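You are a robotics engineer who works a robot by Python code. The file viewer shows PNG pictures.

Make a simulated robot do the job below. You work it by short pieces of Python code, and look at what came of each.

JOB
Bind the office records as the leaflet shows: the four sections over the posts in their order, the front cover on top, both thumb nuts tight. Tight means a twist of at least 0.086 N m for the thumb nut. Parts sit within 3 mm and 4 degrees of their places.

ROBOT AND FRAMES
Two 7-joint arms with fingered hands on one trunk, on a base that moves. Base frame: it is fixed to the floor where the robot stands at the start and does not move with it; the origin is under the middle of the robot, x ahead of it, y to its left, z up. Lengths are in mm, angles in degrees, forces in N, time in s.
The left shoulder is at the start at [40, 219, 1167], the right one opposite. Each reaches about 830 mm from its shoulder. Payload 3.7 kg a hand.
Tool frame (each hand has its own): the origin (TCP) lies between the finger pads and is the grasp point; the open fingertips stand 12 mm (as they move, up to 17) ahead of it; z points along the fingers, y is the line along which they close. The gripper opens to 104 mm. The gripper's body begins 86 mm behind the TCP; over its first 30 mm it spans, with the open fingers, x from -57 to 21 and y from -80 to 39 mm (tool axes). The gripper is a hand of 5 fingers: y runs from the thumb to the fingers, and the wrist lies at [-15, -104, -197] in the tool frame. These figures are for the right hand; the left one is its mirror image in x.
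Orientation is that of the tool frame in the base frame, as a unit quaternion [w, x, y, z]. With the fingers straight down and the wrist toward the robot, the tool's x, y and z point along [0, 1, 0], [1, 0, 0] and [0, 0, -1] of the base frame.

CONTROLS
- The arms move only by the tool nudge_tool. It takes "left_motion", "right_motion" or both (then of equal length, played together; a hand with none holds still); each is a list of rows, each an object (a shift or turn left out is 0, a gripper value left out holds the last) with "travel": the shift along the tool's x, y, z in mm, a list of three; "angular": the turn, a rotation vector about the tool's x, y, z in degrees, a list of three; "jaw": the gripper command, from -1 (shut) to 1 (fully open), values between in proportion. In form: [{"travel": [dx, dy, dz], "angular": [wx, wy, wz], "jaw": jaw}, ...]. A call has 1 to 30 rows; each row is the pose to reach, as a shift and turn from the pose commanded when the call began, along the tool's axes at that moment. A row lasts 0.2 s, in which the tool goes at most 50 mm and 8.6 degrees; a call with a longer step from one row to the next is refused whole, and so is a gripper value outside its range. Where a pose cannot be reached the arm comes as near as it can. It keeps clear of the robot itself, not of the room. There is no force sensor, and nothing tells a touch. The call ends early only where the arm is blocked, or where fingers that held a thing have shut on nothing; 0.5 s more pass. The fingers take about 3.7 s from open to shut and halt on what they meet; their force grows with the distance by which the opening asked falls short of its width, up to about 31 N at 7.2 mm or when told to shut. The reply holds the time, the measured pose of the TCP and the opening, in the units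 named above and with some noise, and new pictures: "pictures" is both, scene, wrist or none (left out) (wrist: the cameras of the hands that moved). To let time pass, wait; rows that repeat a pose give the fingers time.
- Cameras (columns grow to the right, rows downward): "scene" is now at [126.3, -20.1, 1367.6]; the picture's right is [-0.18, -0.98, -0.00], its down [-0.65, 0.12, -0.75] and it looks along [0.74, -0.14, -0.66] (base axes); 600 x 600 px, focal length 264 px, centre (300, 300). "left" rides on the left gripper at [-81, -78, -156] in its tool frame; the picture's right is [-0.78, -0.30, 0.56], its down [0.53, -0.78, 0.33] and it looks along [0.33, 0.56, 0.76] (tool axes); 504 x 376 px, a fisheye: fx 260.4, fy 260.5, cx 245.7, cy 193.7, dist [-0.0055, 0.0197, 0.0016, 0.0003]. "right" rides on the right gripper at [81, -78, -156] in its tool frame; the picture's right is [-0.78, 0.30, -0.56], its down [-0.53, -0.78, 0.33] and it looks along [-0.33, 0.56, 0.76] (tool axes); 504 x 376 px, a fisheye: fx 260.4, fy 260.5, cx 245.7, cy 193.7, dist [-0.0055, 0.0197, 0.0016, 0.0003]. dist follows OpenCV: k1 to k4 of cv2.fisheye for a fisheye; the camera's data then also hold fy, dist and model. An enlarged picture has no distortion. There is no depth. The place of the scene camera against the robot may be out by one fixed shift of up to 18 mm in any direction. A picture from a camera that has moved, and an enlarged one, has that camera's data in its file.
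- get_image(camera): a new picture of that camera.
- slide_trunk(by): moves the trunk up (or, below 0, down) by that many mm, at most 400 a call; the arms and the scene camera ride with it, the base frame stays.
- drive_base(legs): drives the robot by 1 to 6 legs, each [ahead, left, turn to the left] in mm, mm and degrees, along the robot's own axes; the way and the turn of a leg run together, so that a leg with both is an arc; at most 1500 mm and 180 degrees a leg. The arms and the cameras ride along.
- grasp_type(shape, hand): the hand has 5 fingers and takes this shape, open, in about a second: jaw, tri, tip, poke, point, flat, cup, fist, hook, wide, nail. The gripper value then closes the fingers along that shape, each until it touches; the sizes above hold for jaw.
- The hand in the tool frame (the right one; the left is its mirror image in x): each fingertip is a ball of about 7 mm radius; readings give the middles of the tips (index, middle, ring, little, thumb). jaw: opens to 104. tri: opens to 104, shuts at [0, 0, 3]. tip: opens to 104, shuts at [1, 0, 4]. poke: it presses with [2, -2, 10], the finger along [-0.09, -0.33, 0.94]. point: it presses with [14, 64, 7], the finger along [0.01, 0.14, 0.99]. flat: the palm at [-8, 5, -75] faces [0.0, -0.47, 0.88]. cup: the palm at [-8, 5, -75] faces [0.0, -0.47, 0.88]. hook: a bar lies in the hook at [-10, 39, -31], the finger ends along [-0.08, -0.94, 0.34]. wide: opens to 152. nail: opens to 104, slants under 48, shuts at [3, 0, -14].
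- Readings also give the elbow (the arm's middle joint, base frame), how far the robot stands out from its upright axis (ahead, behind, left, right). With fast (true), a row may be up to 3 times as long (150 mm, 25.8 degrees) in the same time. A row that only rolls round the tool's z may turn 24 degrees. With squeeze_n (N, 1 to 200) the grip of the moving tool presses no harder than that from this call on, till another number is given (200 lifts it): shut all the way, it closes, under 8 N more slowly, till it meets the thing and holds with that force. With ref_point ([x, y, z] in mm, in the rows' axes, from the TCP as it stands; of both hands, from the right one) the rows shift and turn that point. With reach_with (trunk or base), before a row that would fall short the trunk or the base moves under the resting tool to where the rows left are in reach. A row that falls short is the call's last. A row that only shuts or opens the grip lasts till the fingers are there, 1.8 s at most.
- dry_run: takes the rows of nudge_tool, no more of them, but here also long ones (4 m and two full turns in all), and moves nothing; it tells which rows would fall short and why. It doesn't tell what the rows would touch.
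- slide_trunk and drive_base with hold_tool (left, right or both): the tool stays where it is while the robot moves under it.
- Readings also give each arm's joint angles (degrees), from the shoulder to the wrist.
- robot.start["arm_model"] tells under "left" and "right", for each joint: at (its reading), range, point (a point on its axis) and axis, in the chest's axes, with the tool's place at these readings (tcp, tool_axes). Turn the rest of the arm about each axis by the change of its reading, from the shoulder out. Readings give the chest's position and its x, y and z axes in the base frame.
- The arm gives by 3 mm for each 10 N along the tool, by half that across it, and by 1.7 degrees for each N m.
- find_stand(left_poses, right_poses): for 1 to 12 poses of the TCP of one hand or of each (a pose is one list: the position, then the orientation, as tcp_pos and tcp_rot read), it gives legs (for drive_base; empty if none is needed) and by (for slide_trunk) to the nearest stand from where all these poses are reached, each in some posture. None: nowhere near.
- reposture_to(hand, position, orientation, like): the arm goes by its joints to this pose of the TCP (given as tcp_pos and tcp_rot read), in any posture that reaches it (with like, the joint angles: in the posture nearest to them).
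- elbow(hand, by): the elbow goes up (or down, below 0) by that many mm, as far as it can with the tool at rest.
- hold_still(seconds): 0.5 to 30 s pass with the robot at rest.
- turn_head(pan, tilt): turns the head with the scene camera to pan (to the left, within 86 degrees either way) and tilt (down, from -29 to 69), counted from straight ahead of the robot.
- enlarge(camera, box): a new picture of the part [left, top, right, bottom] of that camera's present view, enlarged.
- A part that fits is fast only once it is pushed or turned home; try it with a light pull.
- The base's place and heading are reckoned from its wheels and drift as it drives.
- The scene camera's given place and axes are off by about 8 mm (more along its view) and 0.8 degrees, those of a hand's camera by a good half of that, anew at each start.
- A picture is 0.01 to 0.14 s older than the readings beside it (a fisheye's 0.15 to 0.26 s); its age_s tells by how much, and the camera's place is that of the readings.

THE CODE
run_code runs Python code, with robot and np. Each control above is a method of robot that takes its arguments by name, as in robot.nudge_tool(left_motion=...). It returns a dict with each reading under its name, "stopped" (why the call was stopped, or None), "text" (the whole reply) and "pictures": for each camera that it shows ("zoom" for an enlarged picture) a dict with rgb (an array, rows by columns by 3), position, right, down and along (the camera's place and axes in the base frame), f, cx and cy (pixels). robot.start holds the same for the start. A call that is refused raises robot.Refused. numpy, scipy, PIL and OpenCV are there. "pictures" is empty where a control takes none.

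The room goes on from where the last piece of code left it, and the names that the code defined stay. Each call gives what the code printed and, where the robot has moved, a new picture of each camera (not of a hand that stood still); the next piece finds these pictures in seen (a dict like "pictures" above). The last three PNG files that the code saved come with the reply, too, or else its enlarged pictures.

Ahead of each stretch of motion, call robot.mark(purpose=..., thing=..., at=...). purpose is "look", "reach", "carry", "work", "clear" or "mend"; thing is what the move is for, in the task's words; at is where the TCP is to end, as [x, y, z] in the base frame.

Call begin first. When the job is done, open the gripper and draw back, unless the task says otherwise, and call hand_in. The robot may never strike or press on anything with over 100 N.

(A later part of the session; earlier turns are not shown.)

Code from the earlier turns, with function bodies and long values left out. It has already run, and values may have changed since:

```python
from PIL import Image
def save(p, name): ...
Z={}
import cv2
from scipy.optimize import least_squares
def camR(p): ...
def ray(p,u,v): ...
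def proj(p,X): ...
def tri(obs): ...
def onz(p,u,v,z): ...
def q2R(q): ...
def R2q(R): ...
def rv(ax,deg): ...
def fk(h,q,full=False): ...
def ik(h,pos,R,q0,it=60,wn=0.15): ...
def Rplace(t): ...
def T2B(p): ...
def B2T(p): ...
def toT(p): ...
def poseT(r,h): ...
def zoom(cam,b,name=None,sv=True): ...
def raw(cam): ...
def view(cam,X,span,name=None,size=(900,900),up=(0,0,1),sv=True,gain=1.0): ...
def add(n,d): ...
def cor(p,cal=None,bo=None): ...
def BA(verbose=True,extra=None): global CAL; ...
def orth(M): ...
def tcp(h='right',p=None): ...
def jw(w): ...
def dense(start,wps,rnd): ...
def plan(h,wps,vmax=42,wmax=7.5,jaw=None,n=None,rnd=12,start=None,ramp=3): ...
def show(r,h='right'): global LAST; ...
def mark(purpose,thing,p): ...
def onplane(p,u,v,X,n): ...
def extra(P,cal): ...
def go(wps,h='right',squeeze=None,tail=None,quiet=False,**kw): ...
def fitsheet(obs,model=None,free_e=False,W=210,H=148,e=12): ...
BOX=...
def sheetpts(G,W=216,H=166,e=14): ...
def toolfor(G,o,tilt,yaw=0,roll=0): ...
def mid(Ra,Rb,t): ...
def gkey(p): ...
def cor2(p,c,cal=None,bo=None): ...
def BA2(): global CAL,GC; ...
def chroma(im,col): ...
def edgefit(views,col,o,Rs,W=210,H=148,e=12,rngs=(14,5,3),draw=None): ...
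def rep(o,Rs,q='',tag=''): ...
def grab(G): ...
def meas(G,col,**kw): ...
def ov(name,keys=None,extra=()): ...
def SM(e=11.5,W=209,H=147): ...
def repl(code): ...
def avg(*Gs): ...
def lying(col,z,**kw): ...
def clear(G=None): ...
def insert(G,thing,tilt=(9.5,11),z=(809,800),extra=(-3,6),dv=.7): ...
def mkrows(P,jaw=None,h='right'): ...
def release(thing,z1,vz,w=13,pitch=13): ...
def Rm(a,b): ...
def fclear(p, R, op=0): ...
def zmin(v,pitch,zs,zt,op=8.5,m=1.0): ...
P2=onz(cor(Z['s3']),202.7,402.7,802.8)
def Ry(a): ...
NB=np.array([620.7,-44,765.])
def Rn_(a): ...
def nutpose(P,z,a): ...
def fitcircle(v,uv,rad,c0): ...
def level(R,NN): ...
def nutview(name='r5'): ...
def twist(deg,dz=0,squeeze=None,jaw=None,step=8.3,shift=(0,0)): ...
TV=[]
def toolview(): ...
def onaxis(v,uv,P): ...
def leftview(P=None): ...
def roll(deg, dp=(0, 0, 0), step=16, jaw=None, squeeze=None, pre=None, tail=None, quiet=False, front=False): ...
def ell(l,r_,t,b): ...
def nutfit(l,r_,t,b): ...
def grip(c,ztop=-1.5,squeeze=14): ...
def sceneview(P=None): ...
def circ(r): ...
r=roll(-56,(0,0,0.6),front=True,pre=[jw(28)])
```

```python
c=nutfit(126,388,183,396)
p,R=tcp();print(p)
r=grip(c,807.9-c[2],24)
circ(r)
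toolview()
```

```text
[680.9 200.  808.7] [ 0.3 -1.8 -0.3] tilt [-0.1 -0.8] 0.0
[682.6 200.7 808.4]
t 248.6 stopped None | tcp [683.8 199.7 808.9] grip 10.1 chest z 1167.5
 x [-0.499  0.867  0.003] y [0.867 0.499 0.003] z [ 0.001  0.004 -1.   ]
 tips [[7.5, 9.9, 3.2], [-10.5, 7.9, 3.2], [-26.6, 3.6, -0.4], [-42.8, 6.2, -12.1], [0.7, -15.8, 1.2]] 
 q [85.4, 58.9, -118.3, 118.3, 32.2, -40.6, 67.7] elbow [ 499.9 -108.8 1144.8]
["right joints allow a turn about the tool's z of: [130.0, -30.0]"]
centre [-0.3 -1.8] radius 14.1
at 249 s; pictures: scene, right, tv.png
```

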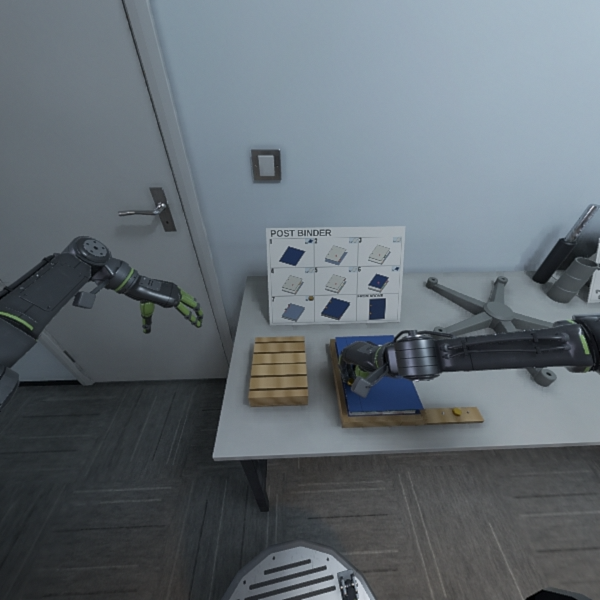

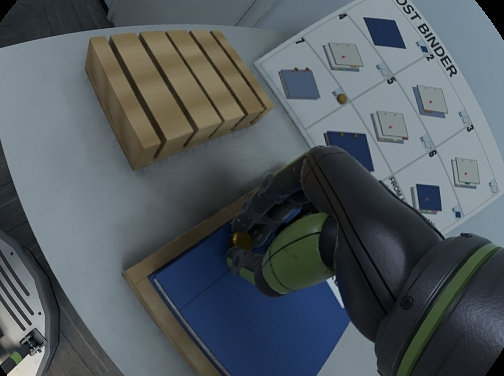

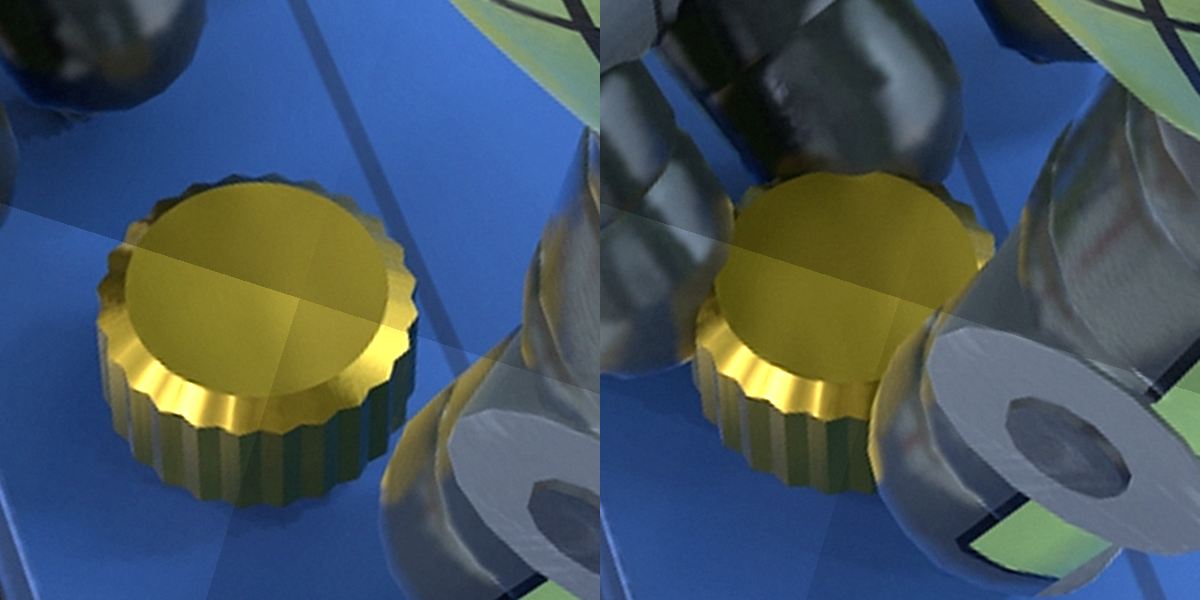

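```python
AX=np.array([-0.5,-1.6,0])
r=roll(26,(0,0,-0.8),step=7,front=True)
circ(r);toolview()
```

```text
t 250.3 stopped None | tcp [682.3 199.9 807.4] grip 8.9 chest z 1165.1
 x [-0.068  0.998 -0.001] y [0.998 0.068 0.006] z [ 0.006 -0.    -1.   ]
 tips [[8.2, 9.2, 2.2], [-10.5, 7.9, 3.2], [-26.6, 3.6, -0.4], [-42.8, 6.2, -12.1], [-3.0, -14.3, 2.3]] 
 q [79.5, 53.4, -112.0, 121.7, 26.6, -65.6, 94.5] elbow [ 519.8  -86.3 1122.4]
["right joints allow a turn about the tool's z of: [100.0, -50.0]"]
yaw 3.9 axis (nominal mount) [681.5 201.2 806.7]
centre [-0.5 -1.1] radius 13.5
at 250 s; pictures: scene, right, tv.png
```

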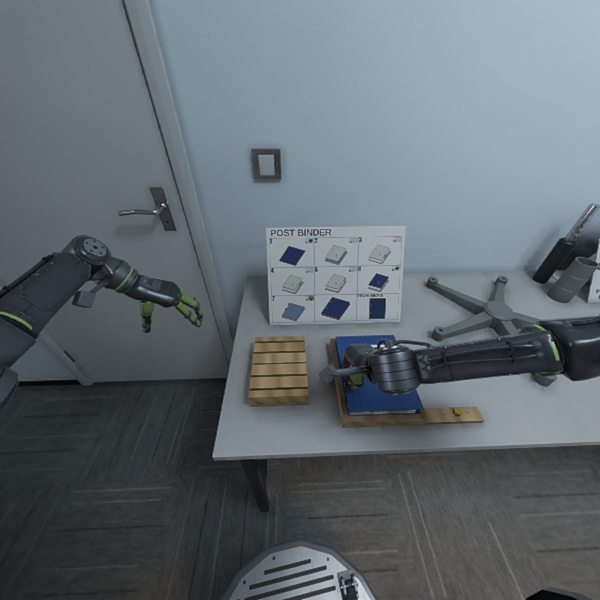

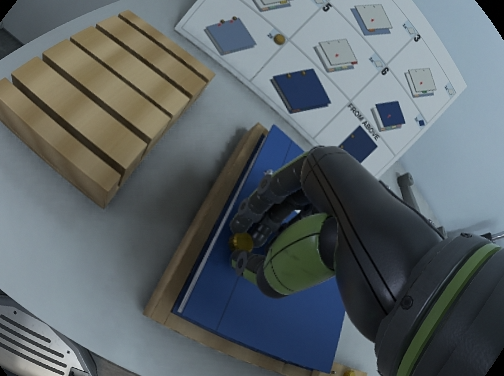

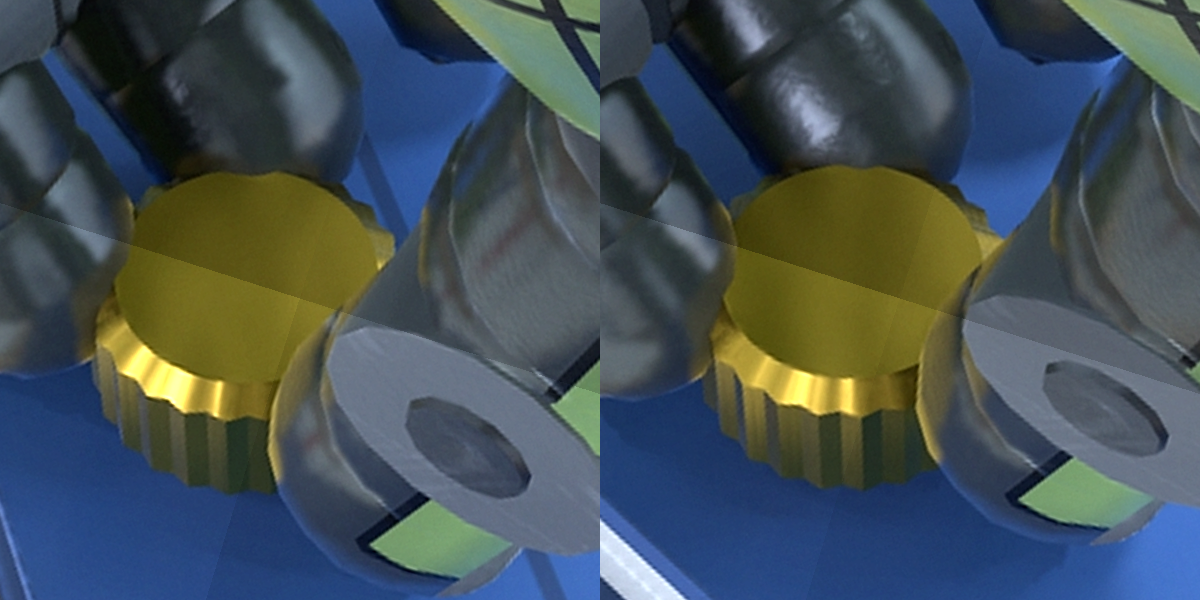

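```python
r=roll(10,(0,0,0),step=6)
circ(r);toolview()
```

```text
t 251.3 stopped None | tcp [682.2 197.8 807.5] grip 9.0 chest z 1165.1
 x [ 0.103  0.995 -0.001] y [ 0.995 -0.103  0.004] z [ 0.004 -0.001 -1.   ]
 tips [[3.0, 10.9, 3.3], [-10.2, 6.5, 3.5], [-26.6, 3.6, -0.4], [-42.8, 6.2, -12.1], [-1.1, -15.3, 1.5]] 
 q [77.6, 50.7, -109.5, 121.2, 27.9, -73.9, 102.4] elbow [ 523.8  -77.3 1114.2]
["right joints allow a turn about the tool's z of: [90.0, -60.0]"]
yaw -5.9 axis (nominal mount) [681.6 199.2 806.8]
centre [-0. -2.] radius 13.3
at 251 s; pictures: scene, right, tv.png
```

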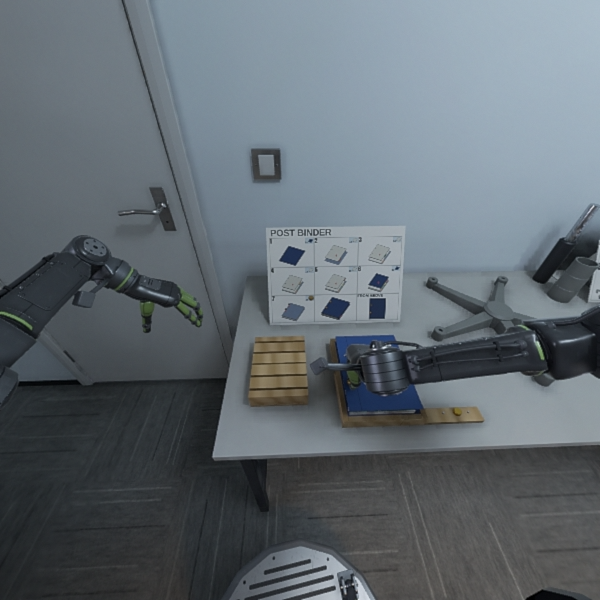

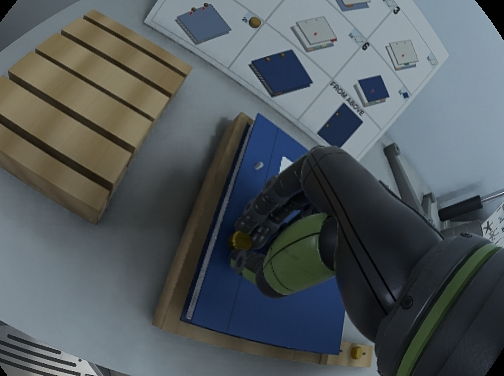

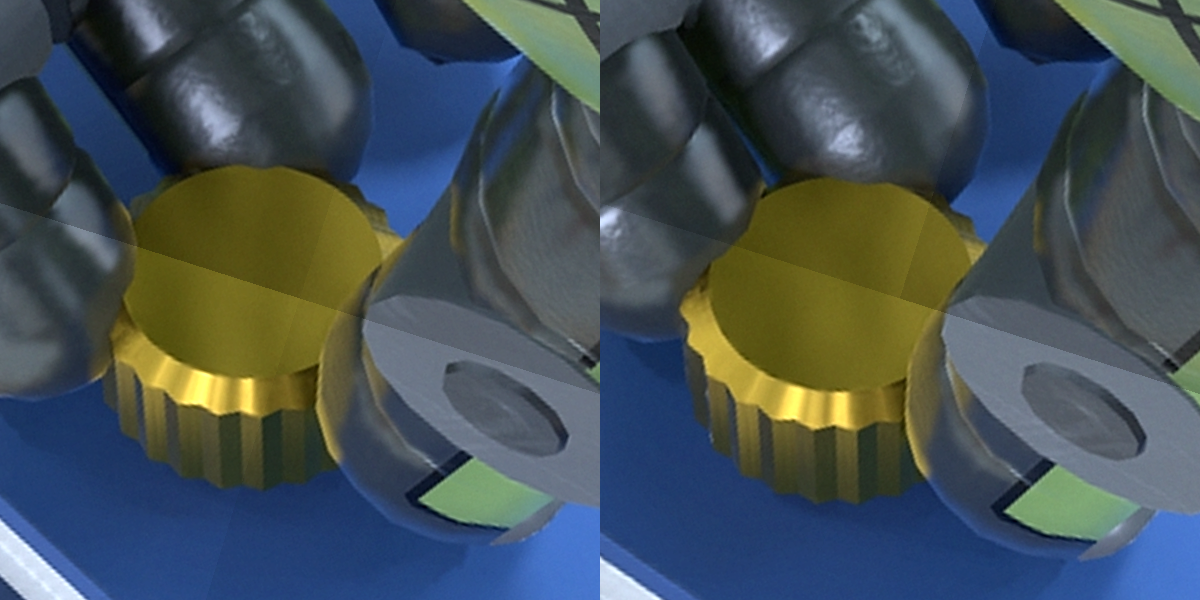

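```python
NT=np.array([-0.6,-0.3,-1.0])
hov=nutpose(NB,NB[2]+23,20);print(hov)
p,R=tcp()
wps=[(p+[0,0,32],R),(np.array([hov[0][0],hov[0][1],838]),hov[1]),hov]
rows=plan('right',wps,vmax=42,rnd=20,jaw=jw(30));print(len(rows));clear();print(plan.last[0])
print(robot.dry_run(right_motion=rows)['text'])
print(BOX)
```

```text
(array([620.8, -43.3, 787. ]), array([[-0.3,  0.9,  0. ],
       [ 0.9,  0.3,  0. ],
       [ 0. ,  0. , -1. ]]))
10
['stack 12', 'stack 29', 'stack 31', 'stack 31', 'stack 30', 'stack 30', 'stack 41', 'strip 48', 'strip 23', 'strip 10']
[[681.9 196.5 820.2]
 [677.6 179.9 837.1]
 [668.2 142.7 839.1]
 [658.7 105.5 838.9]
 [649.2  68.2 838.7]
 [639.7  31.  838.5]
 [630.2  -6.2 838. ]
 [621.9 -39.2 824.9]
 [620.8 -43.2 799.8]
 [620.8 -43.3 787. ]]
every row is in reach
right fingertips at the last pose, as now bent (base frame): [[538.0, -331.0, 782.0], [532.0, -343.0, 783.0], [526.0, -360.0, 786.0], [526.0, -376.0, 798.0], [512.0, -331.0, 783.0]]
{'rack': ([661, 300, 742], [843, 441, 786]), 'tray': ([602, 36, 742], [843, 226, 773]), 'p1': ([679, 195, 742], [685, 201, 803]), 'p2': ([759, 195, 742], [765, 201, 803]), 'leaf': ([930, -20, 742], [1050, 400, 1030]), 'table': ([550, -900, 700], [1150, 510, 742]), 'stack': ([612, 47, 742], [830, 215, 798]), 'strip': ([601, -104, 742], [636, 37, 766])}
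at 251 s; pictures: scene
```

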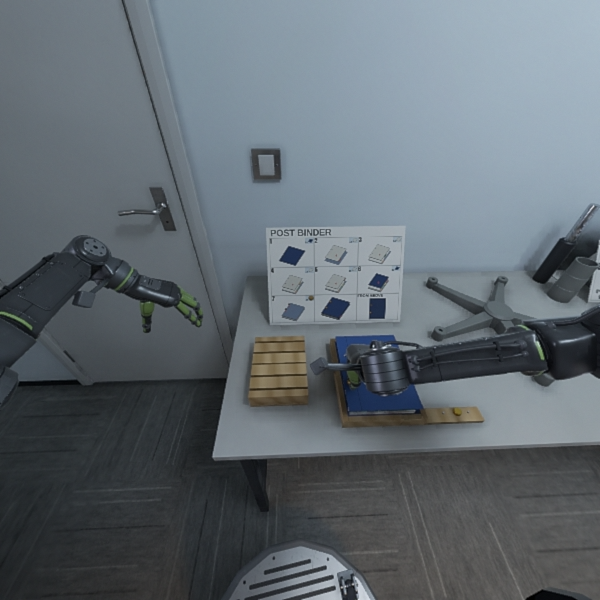

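```python
mark('reach','second thumb nut',hov[0])
wps=[(p+[0,0,36],R),(np.array([hov[0][0],hov[0][1],838]),hov[1]),hov]
rows=[{'jaw':jw(30)}]+plan('right',wps,vmax=38,rnd=16,jaw=jw(30))
print(plan.last[0])
r=robot.nudge_tool(right_motion=rows,squeeze_n=10);show(r)
r=robot.hold_still(seconds=0.5);show(r)
p,R=tcp()
v=view('right',NB,50,'nb',gain=1.6,size=(800,800),up=-R[:,2])
```

```text
[[682.1 197.6 819.2]
 [679.8 188.5 839.4]
 [671.3 154.9 842.5]
 [662.6 120.9 841.7]
 [653.9  86.8 841. ]
 [645.3  52.8 840.2]
 [636.6  18.8 839.4]
 [628.  -15.2 838.4]
 [621.2 -41.8 822. ]
 [620.8 -43.3 798.7]
 [620.8 -43.3 787. ]]
t 255.5 stopped None | tcp [621.4 -42.  786.4] grip 28.2 chest z 1166.8
 x [-0.339  0.941  0.002] y [0.94  0.339 0.035] z [ 0.032  0.014 -0.999]
 tips [[6.0, 21.8, 4.4], [-10.7, 22.3, 3.8], [-27.5, 23.1, 0.3], [-42.6, 25.3, -12.4], [-0.5, -22.6, 2.9]] 
 q [79.4, 97.3, -119.4, 113.1, 51.7, -15.4, 28.1] elbow [ 309.5 -190.5 1162.8]
["right joints allow a turn about the tool's z of: [0.0, 0.0]"]
t 256.0 stopped None | tcp [621.4 -41.7 786. ] grip 28.2 chest z 1166.8
 x [-0.339  0.941  0.002] y [0.94  0.339 0.035] z [ 0.032  0.014 -0.999]
 tips [[6.0, 21.8, 4.4], [-10.7, 22.3, 3.8], [-27.5, 23.1, 0.3], [-42.6, 25.3, -12.4], [-0.5, -22.6, 2.9]] 
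 q [79.4, 97.2, -119.5, 113.1, 51.4, -15.4, 28.4] elbow [ 310.1 -188.3 1161.9]
at 256 s; pictures: scene, right, nb.png
```

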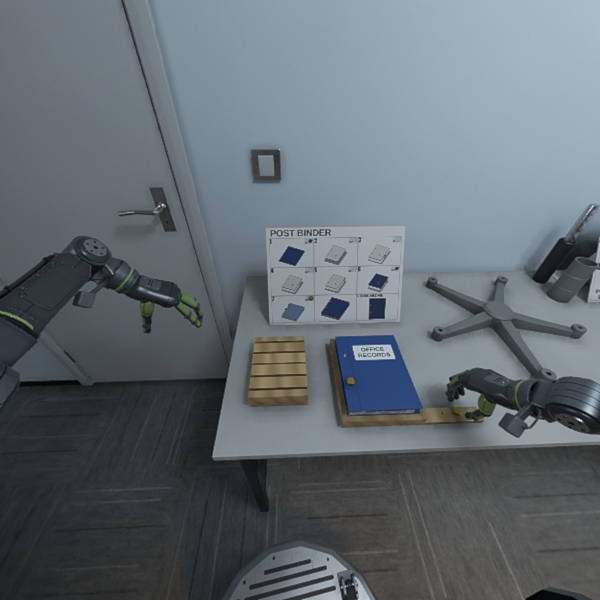

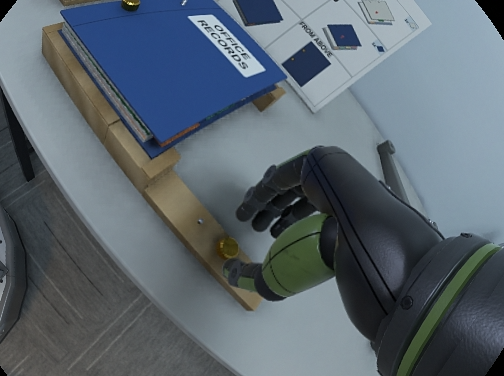

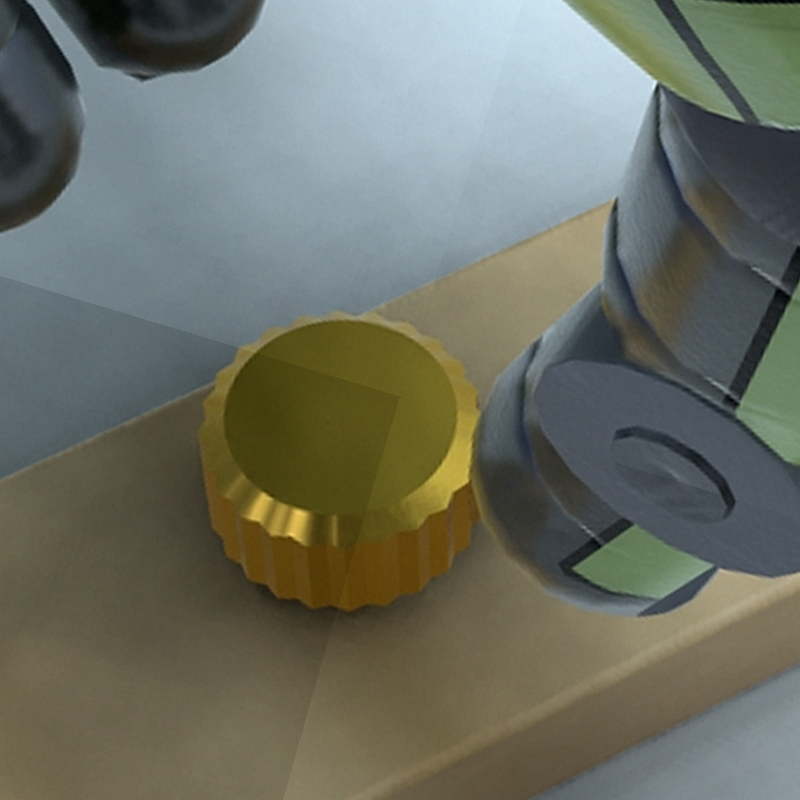

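```python
c,n,e=fitcircle(Z['nb'],ell(224,458,320,516),7.4,NB);print(c,np.degrees(n[:2]),e,R.T@(c-p))
print(onz(cor(Z['nb']),341,418,765.4) )
```

```text
[620.3 -42.1 766.7] [-1.6 -1.8] 7.402967128200544e-11 [-0.  -1.8 19.2]
[621.  -42.4 765.4]
at 256 s; pictures: none, as the robot has not moved
```

```python
NB=np.array([620.8,-42.3,765.6]);NT=np.array([-0.8,-0.9,-0.4])
g=nutpose(NB,NB[2],20);print(g[0])
mark('reach','second thumb nut',g[0])
r=go([g],vmax=12,ramp=2,jaw=jw(28),tail=[-1],squeeze=10)
circ(r);toolview()
```

```text
[621.4 -41.2 765.2]
4 rows
t 258.4 stopped None | tcp [621.8 -42.3 765.2] grip 7.5 chest z 1166.8
 x [-0.339  0.941  0.001] y [0.94  0.338 0.035] z [ 0.033  0.012 -0.999]
 tips [[6.3, 11.1, 3.9], [-10.6, 13.2, 4.0], [-27.3, 6.0, -0.4], [-41.1, 8.5, -12.7], [0.6, -13.4, 3.5]] 
 q [81.4, 94.2, -125.5, 110.5, 38.8, -12.5, 41.3] elbow [ 322.6 -187.2 1159. ]
["right joints allow a turn about the tool's z of: [0.0, 0.0]"]
centre [-3.6  0.5] radius 14.5
at 258 s; pictures: scene, right, tv.png
```

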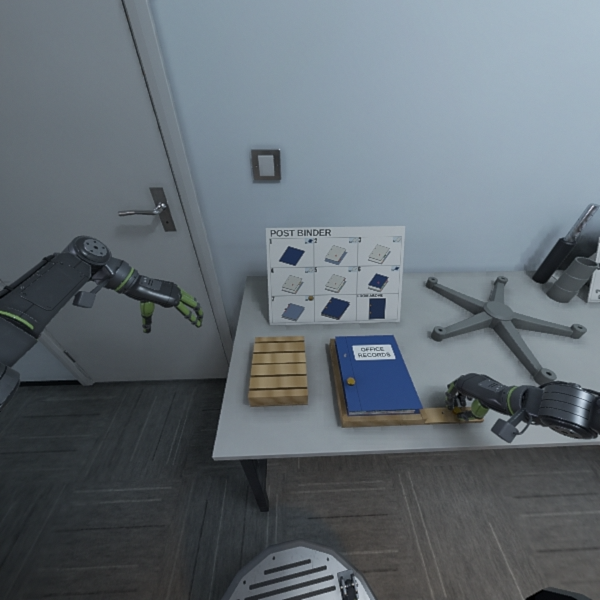

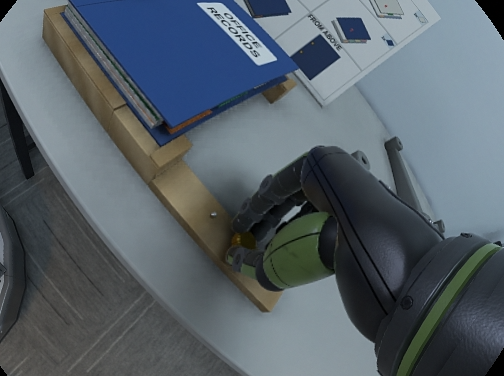

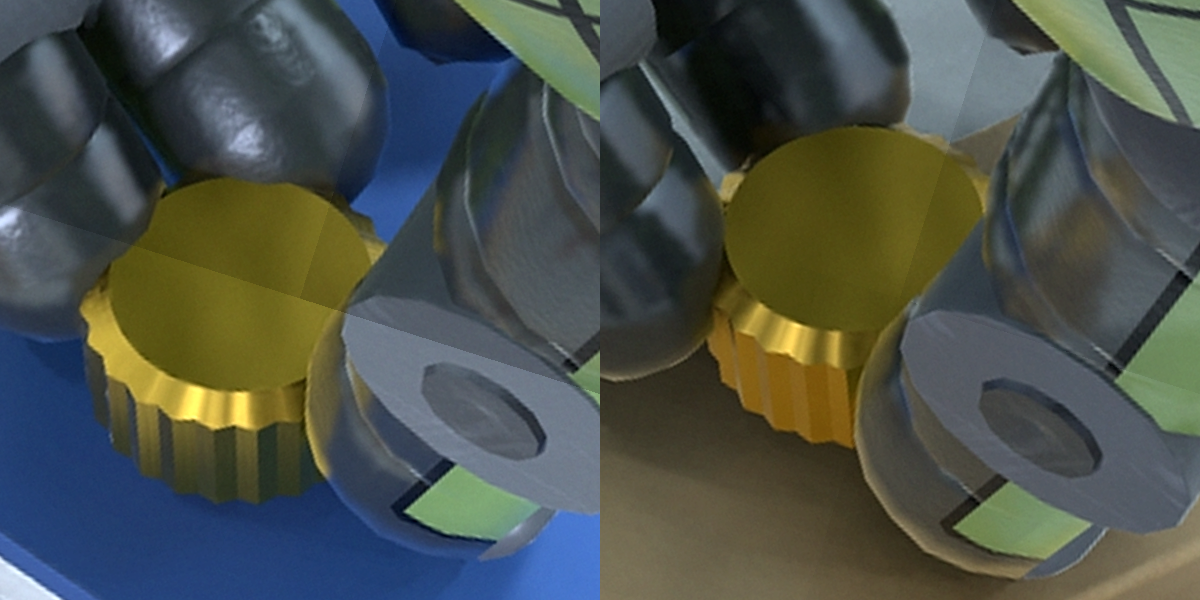

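```python
c=nutfit(124,384,127,332)
p,R=tcp()
P2c=P2+[1.2,4.2,0]
NT=np.array([-1.0,-0.6,-1.2])
for yaw in (150,160,170,180):
    hov=nutpose(P2c,830,yaw)
    wps=[(p+[0,0,25],R),(np.array([628,-30,842]),R),(np.array([700,110,852]),Rn_(45)),(np.array([750,185,848]),Rn_(yaw-35)),hov]
    rows=plan('right',wps,vmax=38,wmax=8.2,rnd=14)
    print(yaw,len(rows),robot.dry_run(right_motion=rows)['text'][:400])
clear()
```

```text
[623.3 -44.2 766.2] [-2.3  0.8 -1. ] tilt [-0.7 -1.9] 0.0
150 21 every row is in reach
right fingertips at the last pose, as now bent (base frame): [[754.0, -177.0, 825.0], [768.0, -167.0, 826.0], [785.0, -164.0, 829.0], [797.0, -155.0, 841.0], [772.0, -195.0, 826.0]]
160 22 every row is in reach
right fingertips at the last pose, as now bent (base frame): [[753.0, -180.0, 825.0], [765.0, -167.0, 826.0], [781.0, -161.0, 829.0], [791.0, -150.0, 841.0], [774.0, -194.0, 826.0]]
170 24 every row is in reach
right fingertips at the last pose, as now bent (base frame): [[753.0, -182.0, 825.0], [762.0, -167.0, 826.0], [777.0, -159.0, 829.0], [785.0, -146.0, 841.0], [775.0, -192.0, 826.0]]
180 25 every row is in reach
right fingertips at the last pose, as now bent (base frame): [[753.0, -184.0, 825.0], [759.0, -168.0, 826.0], [773.0, -158.0, 829.0], [778.0, -144.0, 841.0], [777.0, -190.0, 826.0]]
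['strip 1', 'strip 25', 'stack 56', 'stack 40', 'stack 38', 'stack 40', 'stack 43', 'stack 43', 'stack 43', 'stack 42', 'stack 42', 'stack 42', 'stack 41', 'stack 41', 'p2 38', 'p2 37', 'p2 37', 'p2 39', 'p2 39', 'stack 38', 'p2 32', 'p2 28', 'stack 24', 'stack 22', 'stack 20']
at 258 s; pictures: scene
```

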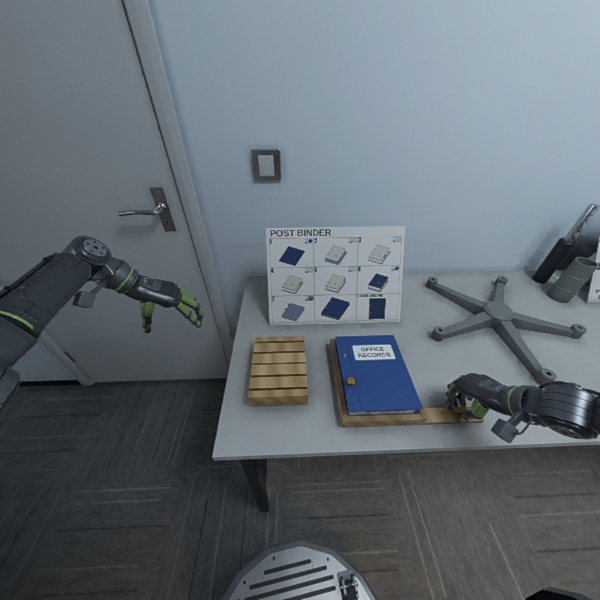

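```python
yaw=168
NT=np.array([-1.5,0.0,-1.2])
hov=nutpose(P2c,830,yaw)
mark('carry','second thumb nut',hov[0])
wps=[(p+[0,0,28],R),(np.array([628,-30,842]),R),(np.array([705,110,852]),Rn_(45)),(np.array([752,187,848]),Rn_(yaw-35)),hov]
r=go(wps,vmax=36,wmax=8.2,rnd=14,ramp=4)
r=robot.hold_still(seconds=0.5);show(r);circ(r)
toolview();nutview();leftview(P2)
```

```text
25 rows
t 264.6 stopped None | tcp [760.5 207.1 829. ] grip 8.0 chest z 1166.6
 x [-0.204 -0.979 -0.   ] y [-0.978  0.204  0.034] z [-0.033  0.007 -0.999]
 tips [[6.3, 10.8, 4.1], [-10.6, 13.2, 4.0], [-27.3, 6.0, -0.4], [-41.1, 8.5, -12.7], [-1.1, -12.8, 3.4]] 
 q [78.2, 14.8, -97.7, 28.3, 115.2, -107.6, -146.1] elbow [ 598.1  109.1 1101.4]
["right joints allow a turn about the tool's z of: [110.0, -30.0]"]
t 265.1 stopped None | tcp [760.5 207.3 829.2] grip 8.0 chest z 1166.6
 x [-0.204 -0.979 -0.   ] y [-0.978  0.204  0.035] z [-0.034  0.007 -0.999]
 tips [[6.3, 10.8, 4.1], [-10.6, 13.2, 4.0], [-27.3, 6.0, -0.4], [-41.1, 8.5, -12.7], [-1.1, -12.8, 3.4]] 
 q [78.2, 14.8, -97.7, 28.3, 115.2, -107.7, -146.1] elbow [ 600.3  109.4 1097.8]
centre [-3.7  1. ] radius 14.0
nut if rigid [760.9 208.8 830.4]
at 265 s; pictures: scene, right, tv.png, r5.png, lv.png
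```

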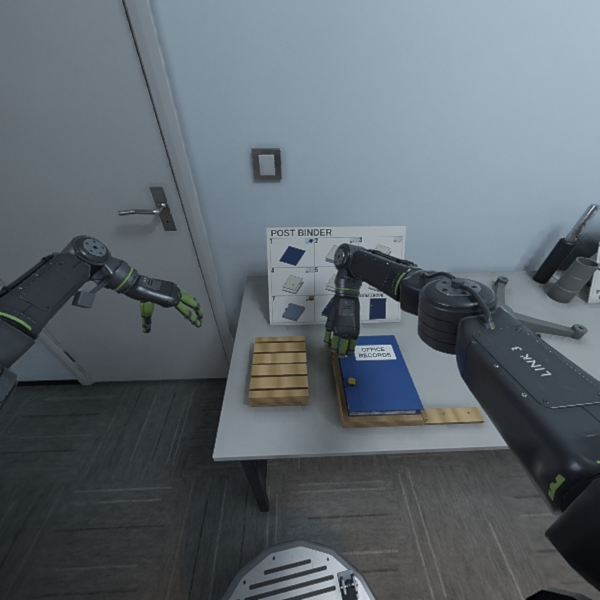

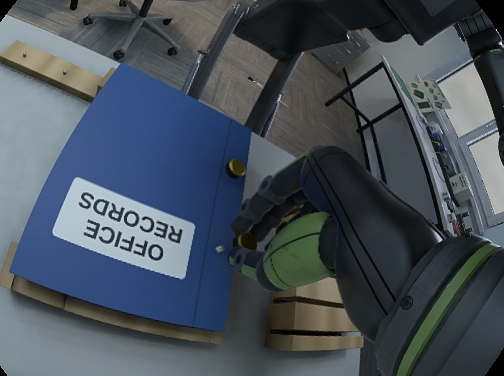

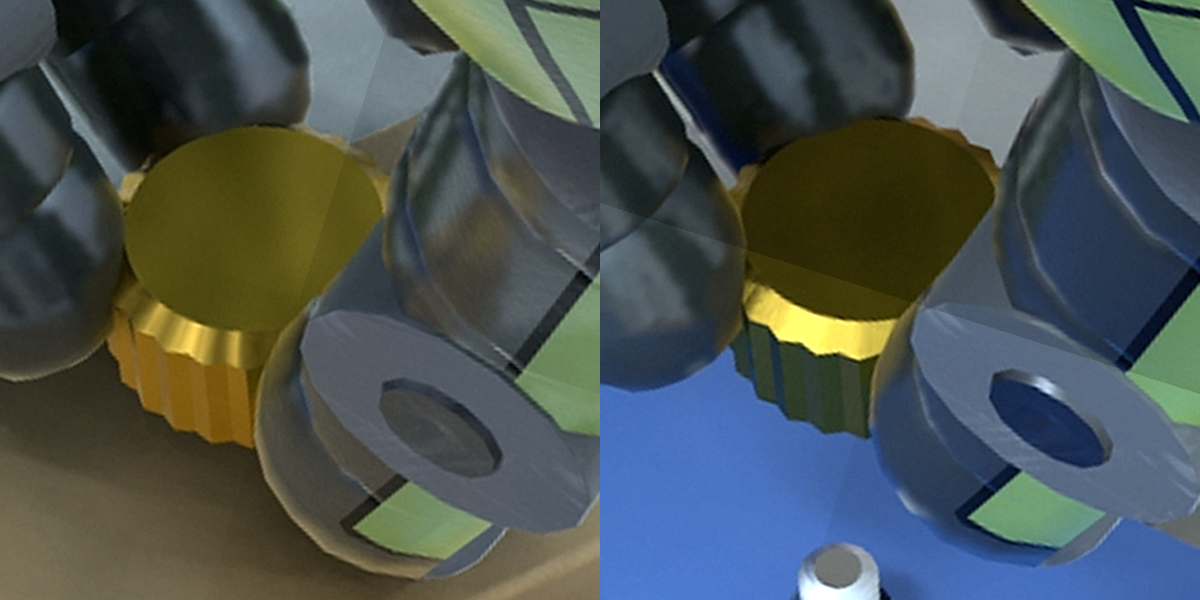

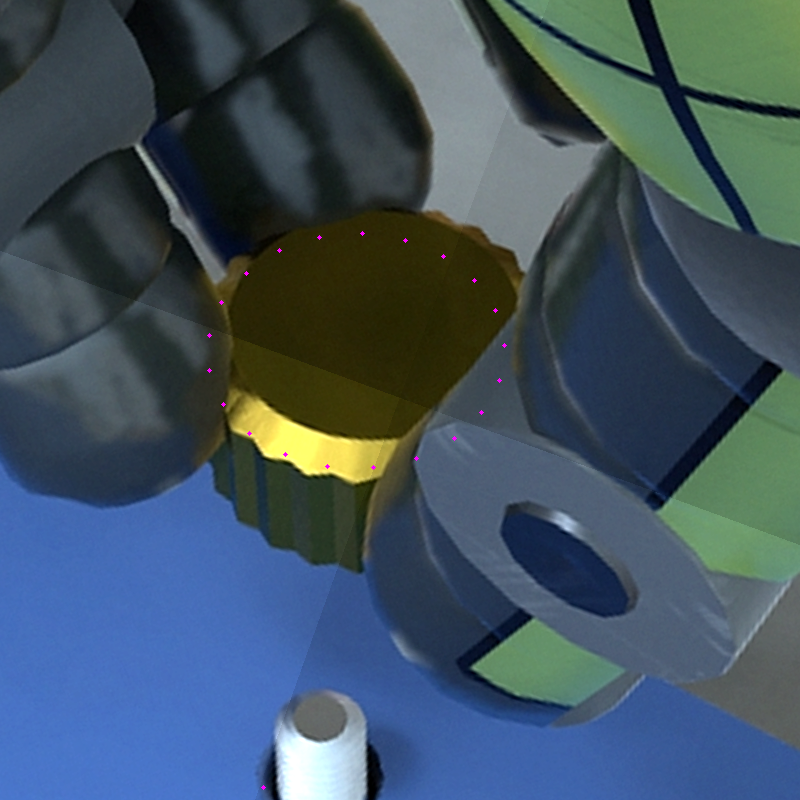

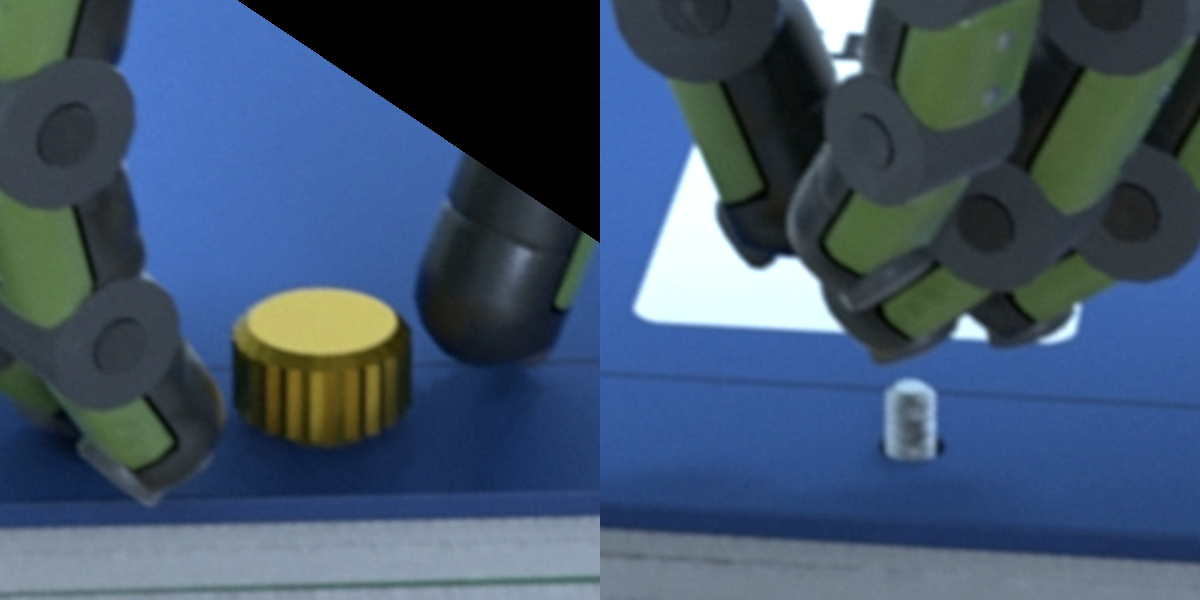

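```python
uv=[(232,330),(240,368),(268,405),(310,428),(360,439),(395,438),(517,302),(500,262),(460,228),(420,213),(380,210),(262,260),(240,293)]
p,R=tcp()
c,n,e=fitcircle(Z['r5'],uv,7.4,p);print('nut',c,R.T@(c-p),'tilt',np.degrees(n[:2]),e)
post=onz(cor(Z['r5']),320,718,802.8);print('post',post)
def drawnut(v,c,n,name,g=0.6):
    im=(255*(v['rgb']/255.)**g).astype(np.uint8).copy();vc=cor(v)
    a=np.cross(n,[1,0,0]);a/=np.linalg.norm(a);b=np.cross(n,a)
    for t in np.arange(0,6.283,.2618):
        d=a*np.cos(t)+b*np.sin(t)
        q=proj(vc,np.array([c+7.4*d,c+9*d-1.6*n,c+9*d-9*n]))
        cv2.circle(im,tuple(int(round(x)) for x in q[0]),2,(255,0,255),-1)
        if d@vc['along']<0: cv2.line(im,tuple(int(round(x)) for x in q[1]),tuple(int(round(x)) for x in q[2]),(255,0,0),1)
    Image.fromarray(im).save(name)
v=view('right',c+[0,0,-3],26,'r6',gain=1.8,size=(900,900),sv=False)
drawnut(v,c,n,'r6.png')
v2=view('right',post,30,'r7',gain=1.2,size=(600,600))
```

```text
nut [759.  213.3 826.3] [-5.6  2.6  2.9] tilt [-2.7 -2.8] 0.06412138636273212
post [761.4 203.9 802.8]
at 265 s; pictures: r6.png, r7.png
```

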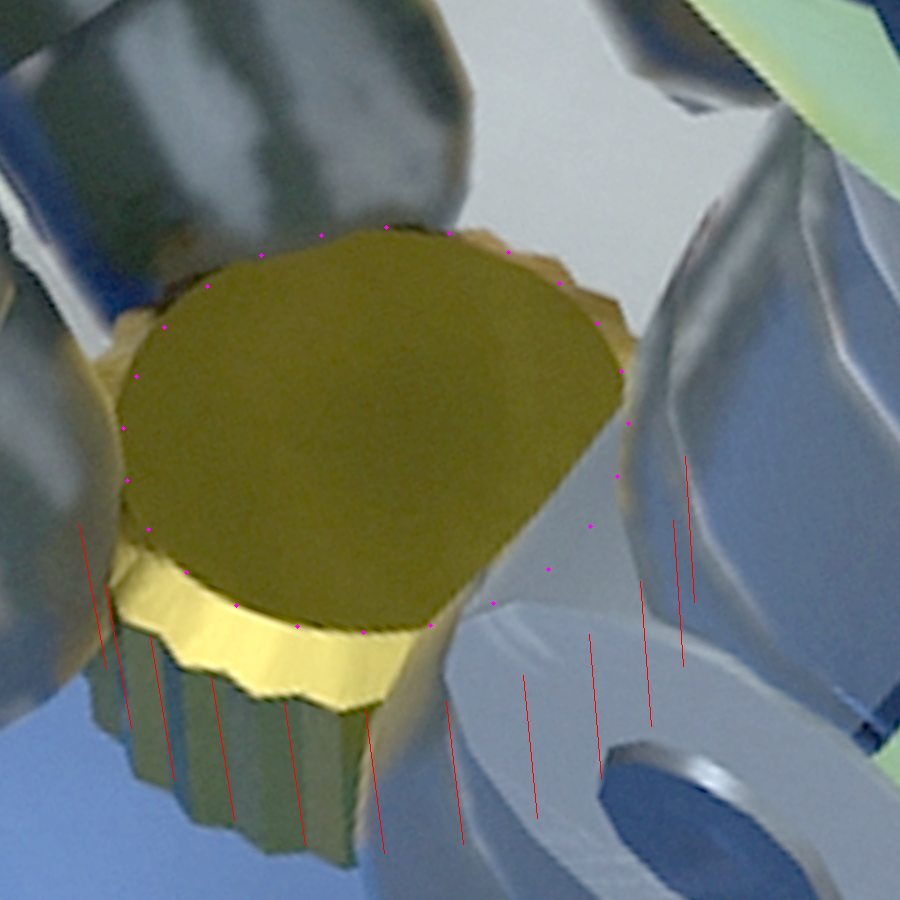

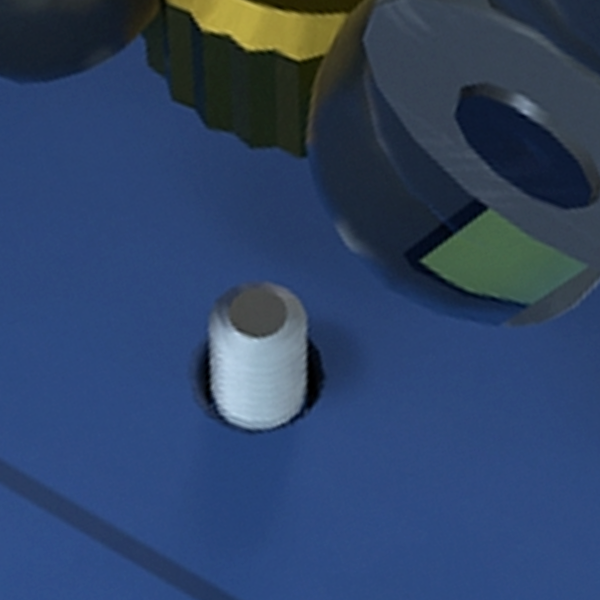

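```python
def nutres(v,c,n,ph,geo,circ_uv,tops,bots):
    r1,h1,h2=geo;vc=cor(v);out=[]
    for a in circ_uv:
        o,d=ray(vc,*a);out.append(np.linalg.norm(o+d*((c-o)@n)/(d@n)-c)-7.4)
    a=-vc['along']+n*(n@vc['along']);a/=np.linalg.norm(a);b=np.cross(n,a);s=np.linalg.norm(c-vc['position'])/vc['f']
    for pts,h in ((tops,h1),(bots,h2)):
        for k,q in pts:
            t=np.radians(ph+15*k);X=c+r1*(a*np.cos(t)+b*np.sin(t))-h*n
            out+=list((proj(vc,X[None])[0]-q)*s)
    return out
nn=lambda a,b:np.array([a,b,1])/np.linalg.norm([a,b,1])
# find the open view at yaw 17
v0=TV[-11]
Image.fromarray(cv2.resize(v0['rgb'][100:550,50:500],None,fx=2,fy=2,interpolation=cv2.INTER_CUBIC)).save('v0.png')
```

```text
at 265 s; pictures: v0.png
```

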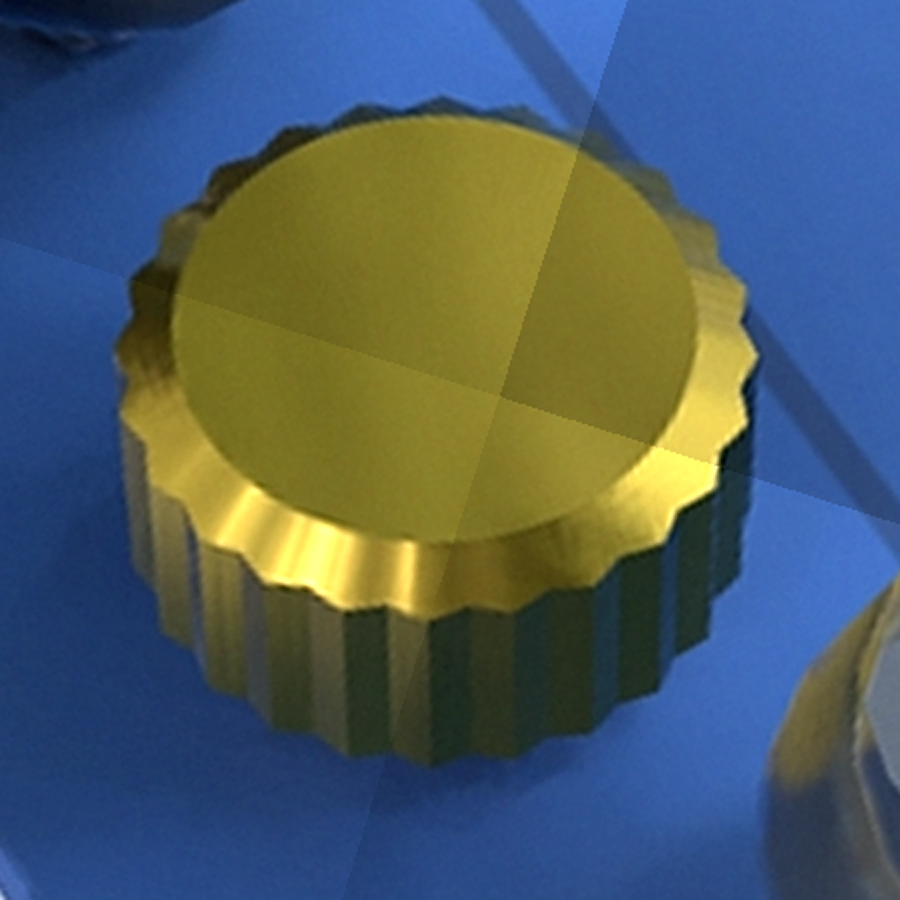

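```python
f0=lambda q:np.array(q)/2+[50,100]
c_uv=ell(137,399,158,371)
tops=[(k,f0(q)) for k,q in [(0,(428,619)),(1,(513,612)),(2,(594,587)),(3,(664,546)),(4,(718,489)),(5,(750,424)),(6,(759,355)),(-1,(343,609)),(-2,(265,583)),(-3,(198,540)),(-4,(149,483)),(-6,(114,348)),(12,(443,95))]]
bots=[(k,f0(q)) for k,q in [(0,(430,766)),(1,(513,759)),(2,(592,735)),(3,(660,694)),(4,(711,638)),(-1,(348,756)),(-2,(272,731)),(-3,(207,688)),(-4,(159,632))]]
s=least_squares(lambda x:nutres(v0,x[:3],nn(*x[3:5]),x[5],x[6:9],c_uv,tops,bots),[682.3,198.7,809.2,0,0,0,9,1.6,8.6]);x=s.x
with np.printoptions(precision=2): print(x[:3],np.degrees(x[3:5]),x[5:],np.abs(s.fun).max())
GEO=x[6:9]
c_uv=[(118,420),(128,372),(160,322),(400,229),(450,236),(510,255),(560,287),(598,328),(623,385),(186,574),(240,606),(300,626),(360,633),(415,629)]
tops=[(0,np.array((342,713))),(-1,np.array((257,697))),(-2,np.array((181,667))),(-3,np.array((119,621)))]
bots=[(0,np.array((348,866))),(-1,np.array((266,853))),(-2,np.array((193,822))),(-3,np.array((133,776))),(-4,np.array((92,719)))]
s=least_squares(lambda x:nutres(v,x[:3],nn(*x[3:5]),x[5],GEO,c_uv,tops,bots),np.r_[c,0,0,0]);x=s.x
with np.printoptions(precision=2): print(x[:3],R.T@(x[:3]-p),np.degrees(x[3:5]),x[5:],np.abs(s.fun).max())
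c,n=x[:3],nn(*x[3:5]);drawnut(v,c,n,'r6.png')
post=onz(cor(Z['r7']),258,311,802.8);print('post',post)
```

```text
[682.15 198.86 809.55] [ 0.05 -0.07] [-0.98  9.17  1.32  8.92] 0.07380427902274993
[760.47 211.06 829.75] [-3.67  0.83 -0.54] [-0.92  0.  ] [-6.46] 0.09274476925070463
post [761.4 204.  802.8]
at 265 s; pictures: r6.png
```

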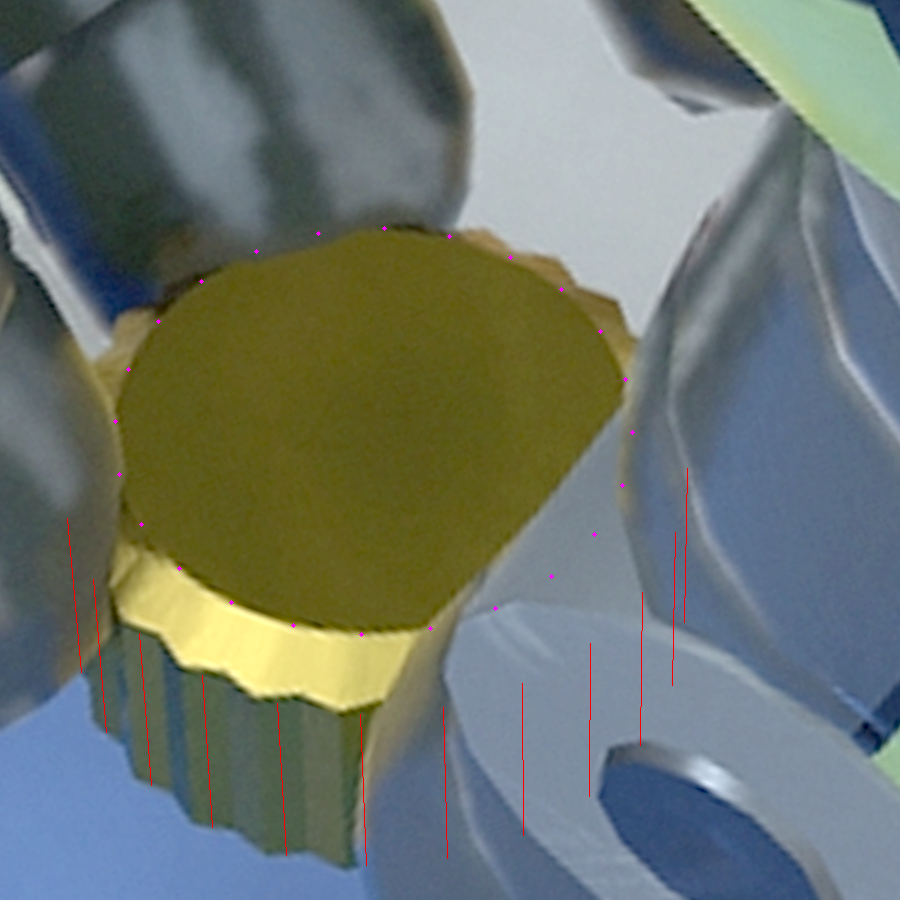

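```python
NT=R.T@(c-p);NN=R.T@n;POST=post.copy()
Rl=level(R,NN)
REFV=view('right',[740,165,797],120,'ref',gain=1.3,size=(800,800),sv=False)
q=np.array([POST[0],POST[1],816])-Rl@NT
mark('carry','second thumb nut',q-[0,0,6])
r=go([(q+[0,0,5],Rl),(q,Rl)],vmax=9,ramp=2,rnd=3)
r=robot.hold_still(seconds=0.5);show(r);circ(r)
p,R=tcp();print('nut',p+R@NT,'post',POST,'tilt',np.degrees((R@NN)[:2]))
toolview();leftview(P2);sceneview(P2)
```

```text
3 rows
t 266.6 stopped None | tcp [762.5 198.4 815.7] grip 8.1 chest z 1166.6
 x [-0.203 -0.979  0.001] y [-0.978  0.203  0.046] z [-0.045  0.009 -0.999]
 tips [[6.3, 10.8, 4.1], [-10.6, 13.2, 4.0], [-27.3, 6.0, -0.4], [-41.1, 8.5, -12.7], [0.5, -12.7, 3.1]] 
 q [76.3, 11.2, -98.1, 19.1, 114.0, -109.1, -151.7] elbow [ 596.9  127.8 1089.5]
["right joints allow a turn about the tool's z of: [110.0, -20.0]"]
t 267.1 stopped None | tcp [762.4 198.5 815.8] grip 8.1 chest z 1166.6
 x [-0.203 -0.979  0.001] y [-0.978  0.203  0.046] z [-0.045  0.009 -0.999]
 tips [[6.3, 10.8, 4.1], [-10.6, 13.2, 4.0], [-27.3, 6.0, -0.4], [-41.1, 8.5, -12.7], [0.5, -12.7, 3.1]] 
 q [76.3, 11.2, -98.1, 19.1, 114.0, -109.1, -151.7] elbow [ 596.9  127.8 1089.5]
centre [-3.7  0.8] radius 14.2
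nut [762.4 202.3 816.4] post [761.4 204.  802.8] tilt [-0.3 -0.1]
at 267 s; pictures: scene, right, tv.png, lv.png, sv.png
```

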